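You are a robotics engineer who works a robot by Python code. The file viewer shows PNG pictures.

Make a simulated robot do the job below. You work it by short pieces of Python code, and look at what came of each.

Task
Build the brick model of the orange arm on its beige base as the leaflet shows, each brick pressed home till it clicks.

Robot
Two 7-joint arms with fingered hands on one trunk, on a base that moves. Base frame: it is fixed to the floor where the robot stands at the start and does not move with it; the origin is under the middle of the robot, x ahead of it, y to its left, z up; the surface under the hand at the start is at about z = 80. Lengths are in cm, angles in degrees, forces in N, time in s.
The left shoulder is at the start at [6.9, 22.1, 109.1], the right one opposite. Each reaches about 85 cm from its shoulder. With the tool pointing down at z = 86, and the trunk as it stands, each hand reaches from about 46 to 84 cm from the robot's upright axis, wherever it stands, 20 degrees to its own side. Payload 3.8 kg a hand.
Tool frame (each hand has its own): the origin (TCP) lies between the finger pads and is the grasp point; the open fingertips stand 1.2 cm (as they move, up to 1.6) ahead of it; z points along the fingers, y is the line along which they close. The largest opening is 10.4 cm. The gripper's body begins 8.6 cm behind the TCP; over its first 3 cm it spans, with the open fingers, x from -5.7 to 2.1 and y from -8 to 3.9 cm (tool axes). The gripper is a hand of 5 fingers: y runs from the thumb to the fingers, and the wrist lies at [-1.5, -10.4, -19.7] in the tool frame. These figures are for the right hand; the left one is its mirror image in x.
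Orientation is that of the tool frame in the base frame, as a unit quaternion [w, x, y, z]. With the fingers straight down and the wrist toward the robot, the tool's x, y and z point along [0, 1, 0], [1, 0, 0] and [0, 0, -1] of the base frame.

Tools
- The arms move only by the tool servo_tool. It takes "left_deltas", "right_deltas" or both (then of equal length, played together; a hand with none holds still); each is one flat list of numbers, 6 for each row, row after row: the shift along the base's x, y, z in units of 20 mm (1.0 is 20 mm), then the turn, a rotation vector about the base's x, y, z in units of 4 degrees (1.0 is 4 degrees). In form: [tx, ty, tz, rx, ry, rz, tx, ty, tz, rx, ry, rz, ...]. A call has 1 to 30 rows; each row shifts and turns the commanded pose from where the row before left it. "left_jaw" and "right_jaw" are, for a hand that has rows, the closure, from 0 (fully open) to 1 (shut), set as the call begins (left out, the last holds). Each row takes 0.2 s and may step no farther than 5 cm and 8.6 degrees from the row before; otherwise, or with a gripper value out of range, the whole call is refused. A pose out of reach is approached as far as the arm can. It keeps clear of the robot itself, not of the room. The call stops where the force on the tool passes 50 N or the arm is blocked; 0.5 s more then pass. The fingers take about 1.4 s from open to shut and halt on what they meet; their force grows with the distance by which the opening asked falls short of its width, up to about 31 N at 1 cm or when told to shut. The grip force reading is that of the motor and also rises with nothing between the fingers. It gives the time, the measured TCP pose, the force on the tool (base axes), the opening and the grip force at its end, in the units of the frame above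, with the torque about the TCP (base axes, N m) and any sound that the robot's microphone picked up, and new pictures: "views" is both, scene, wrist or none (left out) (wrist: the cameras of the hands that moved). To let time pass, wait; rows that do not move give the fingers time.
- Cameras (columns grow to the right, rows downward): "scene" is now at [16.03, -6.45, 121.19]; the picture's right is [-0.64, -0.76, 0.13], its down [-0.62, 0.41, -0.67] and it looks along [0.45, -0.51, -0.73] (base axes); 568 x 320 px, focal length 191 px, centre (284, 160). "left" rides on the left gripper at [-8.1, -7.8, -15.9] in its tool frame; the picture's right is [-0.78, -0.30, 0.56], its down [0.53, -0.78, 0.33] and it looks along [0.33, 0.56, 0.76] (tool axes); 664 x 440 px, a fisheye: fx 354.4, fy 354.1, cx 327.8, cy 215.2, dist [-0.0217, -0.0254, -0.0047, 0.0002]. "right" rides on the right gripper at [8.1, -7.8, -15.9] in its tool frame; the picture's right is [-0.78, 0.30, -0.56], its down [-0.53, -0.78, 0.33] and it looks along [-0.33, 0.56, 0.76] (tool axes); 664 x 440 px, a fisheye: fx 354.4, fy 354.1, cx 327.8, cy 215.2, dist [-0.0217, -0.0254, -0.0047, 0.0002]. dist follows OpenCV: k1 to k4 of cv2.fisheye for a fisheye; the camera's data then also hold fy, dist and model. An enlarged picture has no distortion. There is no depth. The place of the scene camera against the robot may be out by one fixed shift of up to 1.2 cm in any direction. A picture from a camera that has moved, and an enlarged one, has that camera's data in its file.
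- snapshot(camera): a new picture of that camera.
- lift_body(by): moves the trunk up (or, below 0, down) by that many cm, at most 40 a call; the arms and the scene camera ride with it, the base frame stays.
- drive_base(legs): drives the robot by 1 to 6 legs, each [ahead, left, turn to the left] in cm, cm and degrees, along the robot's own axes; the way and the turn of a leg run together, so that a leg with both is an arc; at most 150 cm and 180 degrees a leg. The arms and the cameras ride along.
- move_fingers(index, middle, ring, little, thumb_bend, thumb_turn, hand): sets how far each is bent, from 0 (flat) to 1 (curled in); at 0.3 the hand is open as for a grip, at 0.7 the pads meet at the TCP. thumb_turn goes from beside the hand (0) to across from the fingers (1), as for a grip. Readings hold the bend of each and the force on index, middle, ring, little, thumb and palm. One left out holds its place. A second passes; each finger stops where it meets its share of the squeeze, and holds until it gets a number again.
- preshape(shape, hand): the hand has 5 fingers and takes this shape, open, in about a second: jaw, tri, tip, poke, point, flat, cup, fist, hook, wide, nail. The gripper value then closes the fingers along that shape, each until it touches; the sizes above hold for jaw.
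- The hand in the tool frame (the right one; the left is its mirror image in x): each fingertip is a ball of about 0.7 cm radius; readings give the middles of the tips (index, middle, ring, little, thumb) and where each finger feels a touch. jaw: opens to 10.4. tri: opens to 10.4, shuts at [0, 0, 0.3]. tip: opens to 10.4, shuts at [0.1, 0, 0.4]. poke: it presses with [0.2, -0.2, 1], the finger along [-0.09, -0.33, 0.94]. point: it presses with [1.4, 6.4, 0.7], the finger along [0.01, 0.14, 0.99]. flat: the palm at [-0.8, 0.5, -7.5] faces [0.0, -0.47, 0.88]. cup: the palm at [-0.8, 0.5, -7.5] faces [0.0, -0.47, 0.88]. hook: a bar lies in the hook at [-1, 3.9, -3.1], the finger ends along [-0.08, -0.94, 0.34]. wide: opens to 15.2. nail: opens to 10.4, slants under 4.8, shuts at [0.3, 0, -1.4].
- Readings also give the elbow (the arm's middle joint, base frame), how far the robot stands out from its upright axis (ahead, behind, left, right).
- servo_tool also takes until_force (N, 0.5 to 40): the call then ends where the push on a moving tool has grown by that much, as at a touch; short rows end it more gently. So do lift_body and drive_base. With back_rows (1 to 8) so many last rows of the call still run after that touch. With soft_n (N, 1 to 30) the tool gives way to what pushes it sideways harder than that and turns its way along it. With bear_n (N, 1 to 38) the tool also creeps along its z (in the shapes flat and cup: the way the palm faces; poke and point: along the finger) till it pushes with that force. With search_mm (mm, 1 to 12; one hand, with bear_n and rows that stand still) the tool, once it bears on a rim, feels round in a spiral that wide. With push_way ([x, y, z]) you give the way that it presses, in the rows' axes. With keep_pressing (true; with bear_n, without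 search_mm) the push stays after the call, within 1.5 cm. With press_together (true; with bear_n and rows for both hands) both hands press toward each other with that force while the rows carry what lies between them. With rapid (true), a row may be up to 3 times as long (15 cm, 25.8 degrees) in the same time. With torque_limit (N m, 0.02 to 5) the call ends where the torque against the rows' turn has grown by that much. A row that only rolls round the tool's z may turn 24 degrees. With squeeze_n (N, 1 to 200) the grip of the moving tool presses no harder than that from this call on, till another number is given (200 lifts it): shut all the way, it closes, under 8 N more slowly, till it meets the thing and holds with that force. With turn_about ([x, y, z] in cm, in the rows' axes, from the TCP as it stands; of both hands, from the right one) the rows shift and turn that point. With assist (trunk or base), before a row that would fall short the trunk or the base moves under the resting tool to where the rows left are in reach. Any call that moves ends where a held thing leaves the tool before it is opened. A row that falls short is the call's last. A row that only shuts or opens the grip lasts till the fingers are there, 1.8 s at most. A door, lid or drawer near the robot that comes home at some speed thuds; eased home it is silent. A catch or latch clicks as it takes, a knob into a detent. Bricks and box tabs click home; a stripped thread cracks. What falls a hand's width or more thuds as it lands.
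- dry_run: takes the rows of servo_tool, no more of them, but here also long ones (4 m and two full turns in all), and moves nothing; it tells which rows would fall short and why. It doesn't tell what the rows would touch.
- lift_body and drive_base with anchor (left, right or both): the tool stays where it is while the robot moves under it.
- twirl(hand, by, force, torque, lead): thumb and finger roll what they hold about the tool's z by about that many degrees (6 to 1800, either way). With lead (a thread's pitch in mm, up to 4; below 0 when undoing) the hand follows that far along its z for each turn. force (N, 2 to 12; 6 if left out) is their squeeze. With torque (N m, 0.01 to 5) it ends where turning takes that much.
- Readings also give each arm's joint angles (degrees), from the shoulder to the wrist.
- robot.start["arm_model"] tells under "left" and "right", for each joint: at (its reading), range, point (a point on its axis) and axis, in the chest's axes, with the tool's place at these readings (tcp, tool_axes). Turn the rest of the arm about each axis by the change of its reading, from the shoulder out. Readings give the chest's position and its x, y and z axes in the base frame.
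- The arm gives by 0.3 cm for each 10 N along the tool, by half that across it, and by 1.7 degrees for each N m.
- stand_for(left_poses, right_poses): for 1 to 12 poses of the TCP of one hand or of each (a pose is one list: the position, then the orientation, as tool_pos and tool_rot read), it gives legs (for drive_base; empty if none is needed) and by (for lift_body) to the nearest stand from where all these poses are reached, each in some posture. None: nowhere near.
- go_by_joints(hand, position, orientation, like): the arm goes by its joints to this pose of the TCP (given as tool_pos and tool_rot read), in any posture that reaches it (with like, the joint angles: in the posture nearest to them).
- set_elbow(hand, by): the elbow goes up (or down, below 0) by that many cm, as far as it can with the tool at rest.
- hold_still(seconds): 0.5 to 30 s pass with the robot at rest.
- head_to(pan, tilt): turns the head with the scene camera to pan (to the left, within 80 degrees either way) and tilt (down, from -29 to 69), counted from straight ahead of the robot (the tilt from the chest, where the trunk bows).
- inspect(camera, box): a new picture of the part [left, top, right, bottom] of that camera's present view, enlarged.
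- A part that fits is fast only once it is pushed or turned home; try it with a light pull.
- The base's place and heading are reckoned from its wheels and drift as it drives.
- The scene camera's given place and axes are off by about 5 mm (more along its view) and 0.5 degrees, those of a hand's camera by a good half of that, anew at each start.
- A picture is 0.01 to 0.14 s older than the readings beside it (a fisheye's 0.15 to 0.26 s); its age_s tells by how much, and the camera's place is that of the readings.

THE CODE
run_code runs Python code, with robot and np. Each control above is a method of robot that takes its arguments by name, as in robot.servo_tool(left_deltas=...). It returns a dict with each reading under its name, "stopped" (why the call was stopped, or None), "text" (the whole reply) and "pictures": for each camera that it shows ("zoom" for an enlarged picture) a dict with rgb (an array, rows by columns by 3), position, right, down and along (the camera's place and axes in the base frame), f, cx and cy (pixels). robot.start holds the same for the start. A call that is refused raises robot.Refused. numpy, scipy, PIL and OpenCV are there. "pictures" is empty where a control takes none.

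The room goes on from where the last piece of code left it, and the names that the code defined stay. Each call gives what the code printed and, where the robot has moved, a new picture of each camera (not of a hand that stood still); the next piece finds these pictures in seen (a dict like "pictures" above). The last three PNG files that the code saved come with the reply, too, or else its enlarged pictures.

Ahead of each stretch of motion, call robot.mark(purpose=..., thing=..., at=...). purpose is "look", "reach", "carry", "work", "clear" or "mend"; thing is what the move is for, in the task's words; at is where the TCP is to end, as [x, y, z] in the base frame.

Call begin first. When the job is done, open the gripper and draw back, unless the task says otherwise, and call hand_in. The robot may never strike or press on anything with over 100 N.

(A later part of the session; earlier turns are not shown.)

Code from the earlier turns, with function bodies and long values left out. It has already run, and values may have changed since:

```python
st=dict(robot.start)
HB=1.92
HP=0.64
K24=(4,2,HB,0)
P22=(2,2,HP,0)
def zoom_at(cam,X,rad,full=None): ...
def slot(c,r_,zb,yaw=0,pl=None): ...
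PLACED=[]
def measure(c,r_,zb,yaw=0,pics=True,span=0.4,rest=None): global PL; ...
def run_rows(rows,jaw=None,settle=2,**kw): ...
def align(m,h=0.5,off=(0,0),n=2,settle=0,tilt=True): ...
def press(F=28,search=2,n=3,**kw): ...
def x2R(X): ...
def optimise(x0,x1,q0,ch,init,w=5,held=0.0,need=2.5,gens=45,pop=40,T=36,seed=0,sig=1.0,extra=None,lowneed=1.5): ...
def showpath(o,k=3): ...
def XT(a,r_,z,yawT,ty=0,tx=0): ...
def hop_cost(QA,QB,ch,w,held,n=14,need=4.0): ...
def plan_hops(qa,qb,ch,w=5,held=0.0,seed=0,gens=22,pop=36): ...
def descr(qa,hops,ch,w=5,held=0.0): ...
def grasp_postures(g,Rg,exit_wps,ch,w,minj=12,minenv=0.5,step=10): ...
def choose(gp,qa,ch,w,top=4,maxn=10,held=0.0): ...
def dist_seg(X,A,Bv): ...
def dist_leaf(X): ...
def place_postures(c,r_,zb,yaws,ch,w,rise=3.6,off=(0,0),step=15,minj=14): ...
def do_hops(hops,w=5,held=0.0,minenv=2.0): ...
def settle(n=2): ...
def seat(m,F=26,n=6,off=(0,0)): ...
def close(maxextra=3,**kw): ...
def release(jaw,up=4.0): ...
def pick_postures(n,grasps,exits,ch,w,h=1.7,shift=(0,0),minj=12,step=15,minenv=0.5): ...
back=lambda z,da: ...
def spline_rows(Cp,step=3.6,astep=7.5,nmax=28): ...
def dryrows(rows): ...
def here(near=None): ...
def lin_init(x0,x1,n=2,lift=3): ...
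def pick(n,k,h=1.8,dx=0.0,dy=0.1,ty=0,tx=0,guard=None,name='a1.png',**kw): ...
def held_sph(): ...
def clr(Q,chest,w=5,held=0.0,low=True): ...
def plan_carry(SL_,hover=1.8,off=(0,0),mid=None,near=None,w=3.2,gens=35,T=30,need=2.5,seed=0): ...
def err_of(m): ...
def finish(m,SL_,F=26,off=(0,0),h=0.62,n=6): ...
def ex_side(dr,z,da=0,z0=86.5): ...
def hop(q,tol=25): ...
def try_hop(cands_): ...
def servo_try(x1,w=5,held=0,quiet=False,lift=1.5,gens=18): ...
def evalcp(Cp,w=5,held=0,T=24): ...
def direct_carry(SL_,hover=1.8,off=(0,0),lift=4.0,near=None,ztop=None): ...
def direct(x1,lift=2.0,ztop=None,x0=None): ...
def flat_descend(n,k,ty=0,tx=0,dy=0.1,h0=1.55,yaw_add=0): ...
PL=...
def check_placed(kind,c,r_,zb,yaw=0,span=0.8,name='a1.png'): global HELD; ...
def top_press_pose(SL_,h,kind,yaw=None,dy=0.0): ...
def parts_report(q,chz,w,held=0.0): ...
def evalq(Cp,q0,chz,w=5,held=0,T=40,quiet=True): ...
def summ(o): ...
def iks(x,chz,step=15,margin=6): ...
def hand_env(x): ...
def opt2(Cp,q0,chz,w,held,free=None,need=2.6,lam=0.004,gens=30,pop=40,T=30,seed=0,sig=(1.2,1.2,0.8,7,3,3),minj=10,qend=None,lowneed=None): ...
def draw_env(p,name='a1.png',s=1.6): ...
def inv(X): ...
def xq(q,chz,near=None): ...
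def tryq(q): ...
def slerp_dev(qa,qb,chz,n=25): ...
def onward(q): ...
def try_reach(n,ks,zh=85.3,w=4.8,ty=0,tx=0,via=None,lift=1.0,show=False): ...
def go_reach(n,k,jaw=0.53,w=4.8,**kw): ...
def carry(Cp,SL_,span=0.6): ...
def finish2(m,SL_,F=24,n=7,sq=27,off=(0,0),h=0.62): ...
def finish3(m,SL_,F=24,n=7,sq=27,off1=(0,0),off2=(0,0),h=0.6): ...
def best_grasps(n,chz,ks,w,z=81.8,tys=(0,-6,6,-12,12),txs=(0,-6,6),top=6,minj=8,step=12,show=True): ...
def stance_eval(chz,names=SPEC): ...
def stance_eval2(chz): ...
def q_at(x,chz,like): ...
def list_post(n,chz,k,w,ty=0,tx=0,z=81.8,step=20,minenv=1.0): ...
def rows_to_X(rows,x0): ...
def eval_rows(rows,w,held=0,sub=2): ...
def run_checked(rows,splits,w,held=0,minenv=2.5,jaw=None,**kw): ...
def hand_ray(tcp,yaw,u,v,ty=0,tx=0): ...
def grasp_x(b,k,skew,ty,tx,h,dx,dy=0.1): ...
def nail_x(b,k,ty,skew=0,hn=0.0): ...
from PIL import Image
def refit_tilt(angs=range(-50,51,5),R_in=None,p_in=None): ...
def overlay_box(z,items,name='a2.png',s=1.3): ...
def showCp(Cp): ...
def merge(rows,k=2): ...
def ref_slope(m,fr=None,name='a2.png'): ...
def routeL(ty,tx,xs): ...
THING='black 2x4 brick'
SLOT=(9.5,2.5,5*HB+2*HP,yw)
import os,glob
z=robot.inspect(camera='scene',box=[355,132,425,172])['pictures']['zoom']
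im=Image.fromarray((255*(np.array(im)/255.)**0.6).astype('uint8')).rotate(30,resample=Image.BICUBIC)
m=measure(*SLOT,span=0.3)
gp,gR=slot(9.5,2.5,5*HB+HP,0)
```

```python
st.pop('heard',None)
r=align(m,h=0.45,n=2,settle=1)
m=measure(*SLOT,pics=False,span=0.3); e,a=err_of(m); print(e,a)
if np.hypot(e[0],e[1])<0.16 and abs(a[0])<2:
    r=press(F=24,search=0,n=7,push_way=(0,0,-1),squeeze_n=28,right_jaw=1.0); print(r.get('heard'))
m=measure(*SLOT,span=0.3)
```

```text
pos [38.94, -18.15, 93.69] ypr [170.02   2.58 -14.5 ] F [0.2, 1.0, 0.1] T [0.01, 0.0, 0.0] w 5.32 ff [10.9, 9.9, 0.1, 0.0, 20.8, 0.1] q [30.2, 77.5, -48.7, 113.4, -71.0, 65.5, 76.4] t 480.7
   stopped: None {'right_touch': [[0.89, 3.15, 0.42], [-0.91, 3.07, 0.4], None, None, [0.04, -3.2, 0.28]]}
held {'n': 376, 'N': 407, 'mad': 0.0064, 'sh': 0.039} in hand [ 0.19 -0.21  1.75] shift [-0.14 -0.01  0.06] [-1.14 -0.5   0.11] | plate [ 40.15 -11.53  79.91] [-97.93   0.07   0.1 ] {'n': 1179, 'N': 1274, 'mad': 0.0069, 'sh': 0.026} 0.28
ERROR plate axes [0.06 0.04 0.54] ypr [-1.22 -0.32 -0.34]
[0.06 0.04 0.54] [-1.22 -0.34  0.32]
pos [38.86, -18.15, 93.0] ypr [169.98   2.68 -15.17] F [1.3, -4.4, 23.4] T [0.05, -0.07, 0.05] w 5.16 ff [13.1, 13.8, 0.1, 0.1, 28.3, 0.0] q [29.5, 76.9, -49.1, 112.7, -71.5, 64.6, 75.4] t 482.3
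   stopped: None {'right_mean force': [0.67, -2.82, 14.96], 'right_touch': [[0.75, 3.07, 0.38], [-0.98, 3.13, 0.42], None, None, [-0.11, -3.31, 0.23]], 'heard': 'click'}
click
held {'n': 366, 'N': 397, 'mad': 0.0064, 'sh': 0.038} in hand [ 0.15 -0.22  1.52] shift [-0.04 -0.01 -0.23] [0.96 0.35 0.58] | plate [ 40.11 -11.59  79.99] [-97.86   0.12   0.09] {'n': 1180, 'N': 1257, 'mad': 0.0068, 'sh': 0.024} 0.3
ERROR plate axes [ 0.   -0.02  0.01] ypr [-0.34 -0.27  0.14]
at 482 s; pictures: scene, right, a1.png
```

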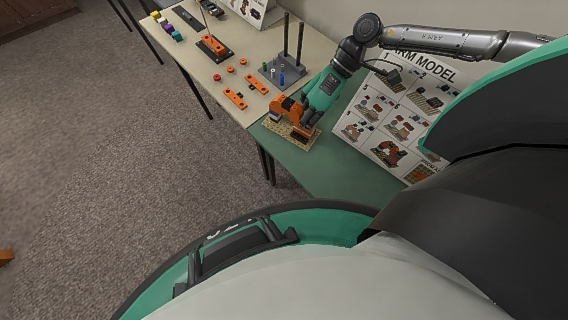

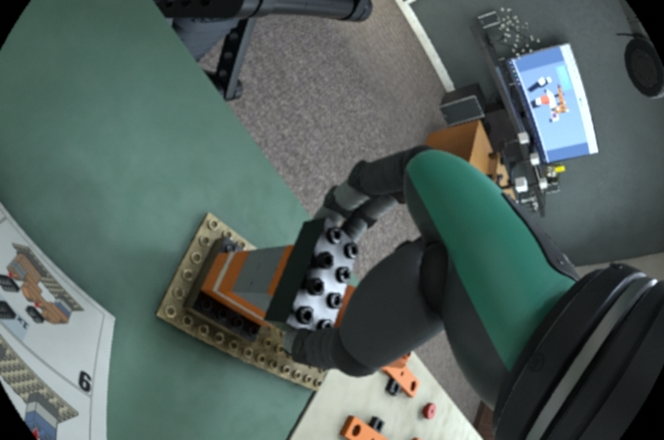

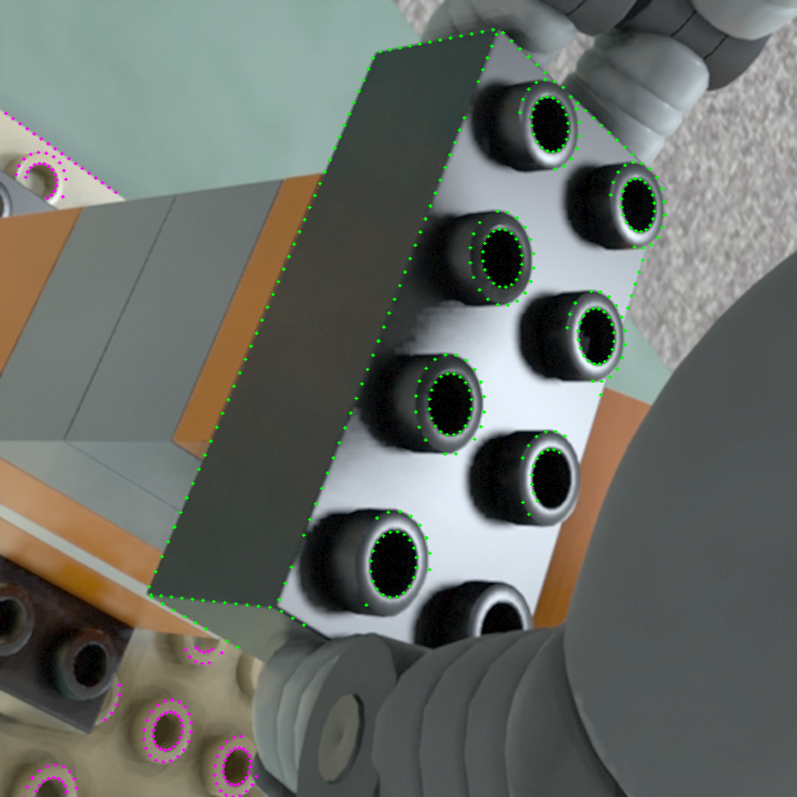

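```python
PLACED.append((K24,9.5,2.5,5*HB+2*HP,90))
x0=here(172); F=st['right_ft_force'][2]; un=max(0,F)*0.034
xs=x0.copy(); xs[2]+=3.0
xe=XT(8,22,104,188,-8,0)
Cp=np.array([xs,xs+[0,0,4,0,0,0],(xs+xe)/2+[0,0,3,0,0,0],xe])
r1=np.zeros((4,6)); r1[0,2]=un/2; r1[0,1]=-0.03; r1[2,2]=0.5; r1[3,2]=1.0
r2=np.array(spline_rows(Cp)).reshape(-1,6)
rows=np.vstack([r1,r2]); oo=eval_rows(rows,10.4,0); print(summ(oo),np.round(oo['low'],1)); dryrows(rows)
if oo['env'].min()>4 and oo['err']<0.5:
    robot.mark(purpose='clear',thing=THING,at=[float(v) for v in xe[:3]])
    r=run_rows(rows,jaw=0.0,settle=2)
```

```text
env 8.0 self 16.0 mj 21 |q6| 65 err 0.04 step 3 [ 30.  76. -49. 112. -72.  65.  75.] -> [ 36.  87. -43. 131. -61.  71.  96.] [ 1.6  1.6  1.6  1.6  1.6  1.7  1.8  2.3  2.9  3.2  3.5  4.4  5.4  6.3  7.3  8.1  8.9  9.4  9.9 10.  10.1]
10 rows: every row is in reach
pos [31.83, -20.46, 103.84] ypr [167.81  -0.08  -7.57] F [-0.3, -0.2, 0.4] T [0.0, -0.04, 0.0] w 9.85 ff [0.0, 0.1, 0.0, 0.0, 0.0, 0.1] q [35.3, 86.8, -42.6, 131.5, -62.3, 70.2, 96.1] t 484.8
   stopped: None {'right_mean force': [-0.27, 0.18, 0.65]}
at 485 s; pictures: scene, right
```

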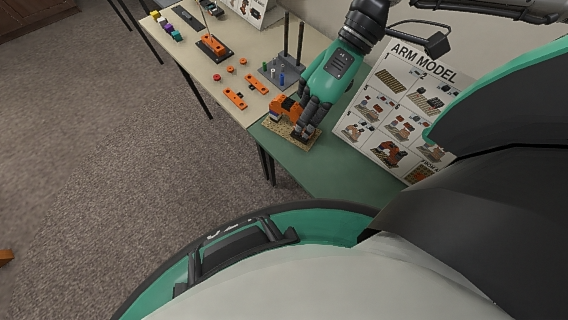

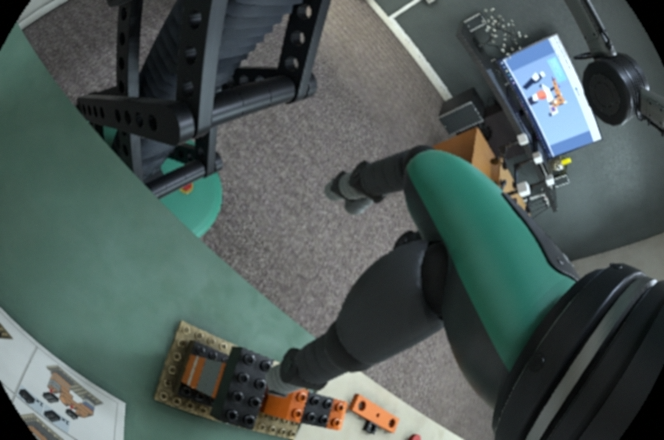

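```python
def g(im,s=1.0,gam=0.75): 
    im=Image.fromarray((255*(im/255.)**gam).astype('uint8')); return im.resize((int(im.width*s),int(im.height*s)),Image.LANCZOS)
zs=zoom_at('scene',PL[0]+[0,0,6],14); g(zs['rgb'],2).save('a1.png')
zr=zoom_at('right',PL[0]+[0,0,7],12); g(zr['rgb'],1.3).save('a2.png')
z3=robot.inspect(camera='right',box=[150,160,230,215])['pictures']['zoom']; g(z3['rgb']).save('a3.png')
```

```text
at 485 s; pictures: a1.png, a2.png, a3.png
```

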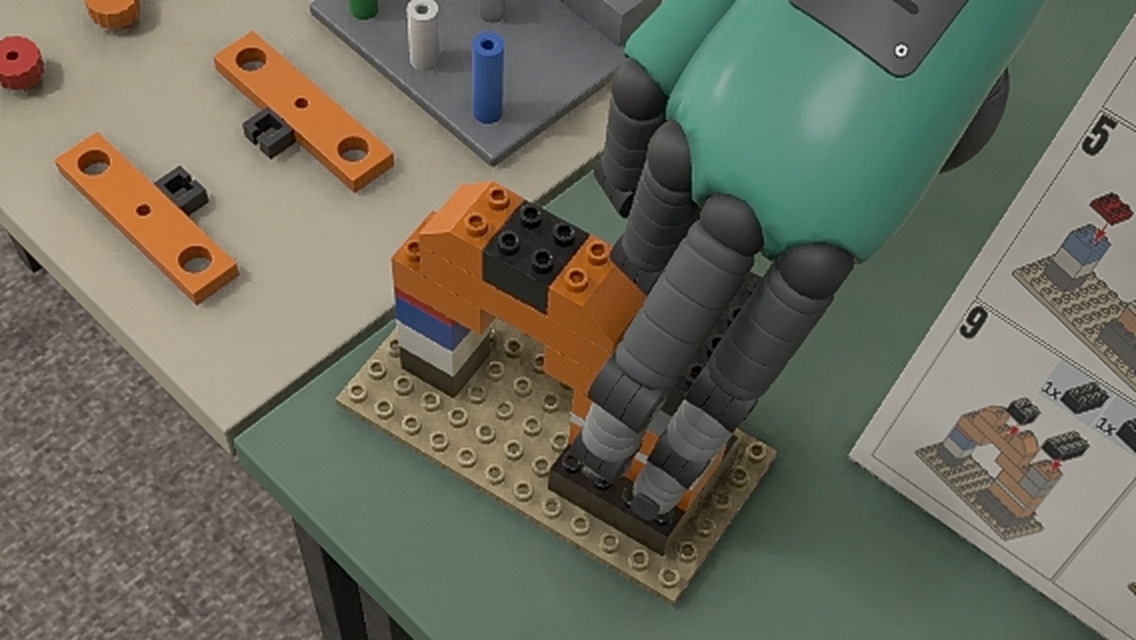

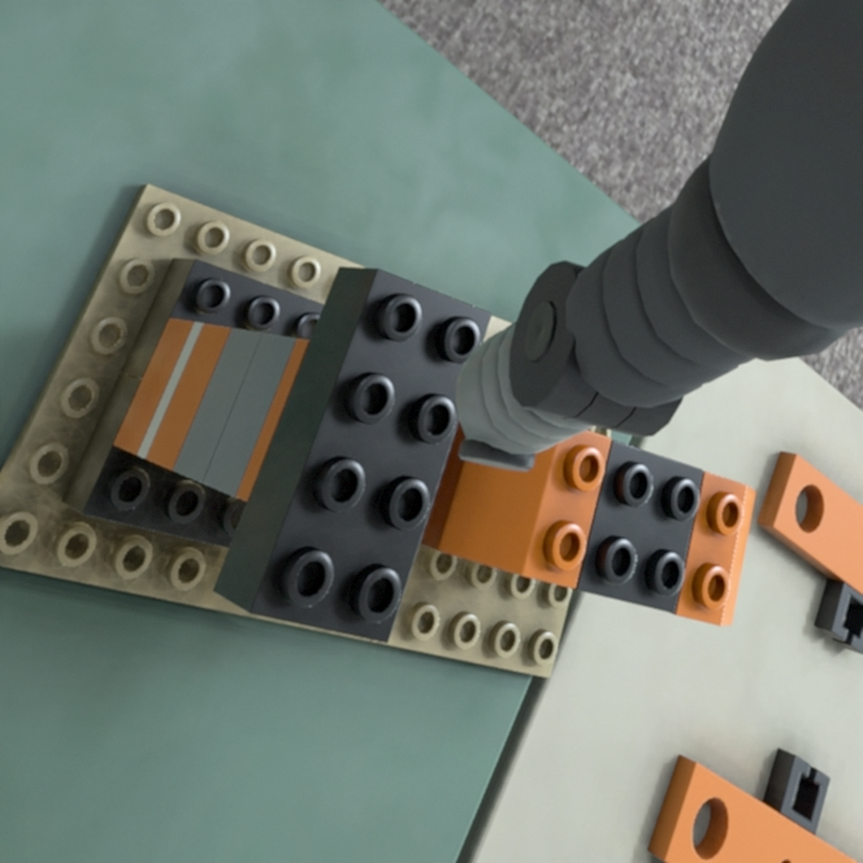

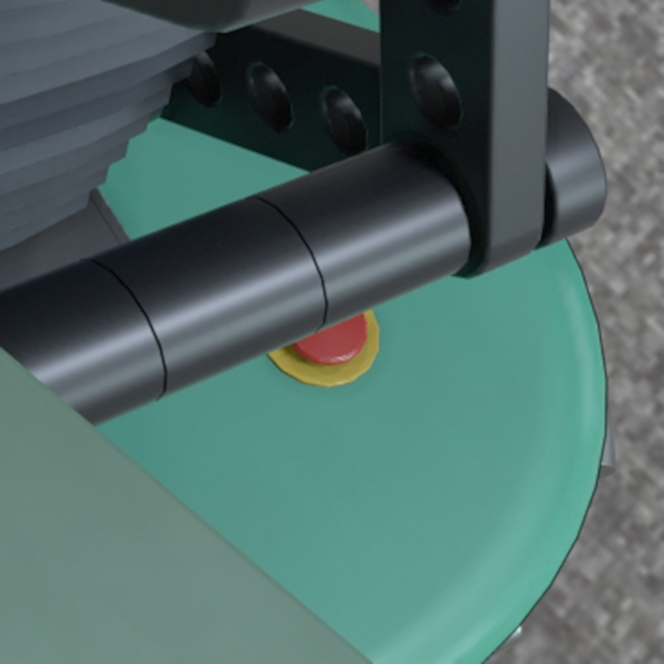

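Request:
hand_in()

```text
Handed in.
```

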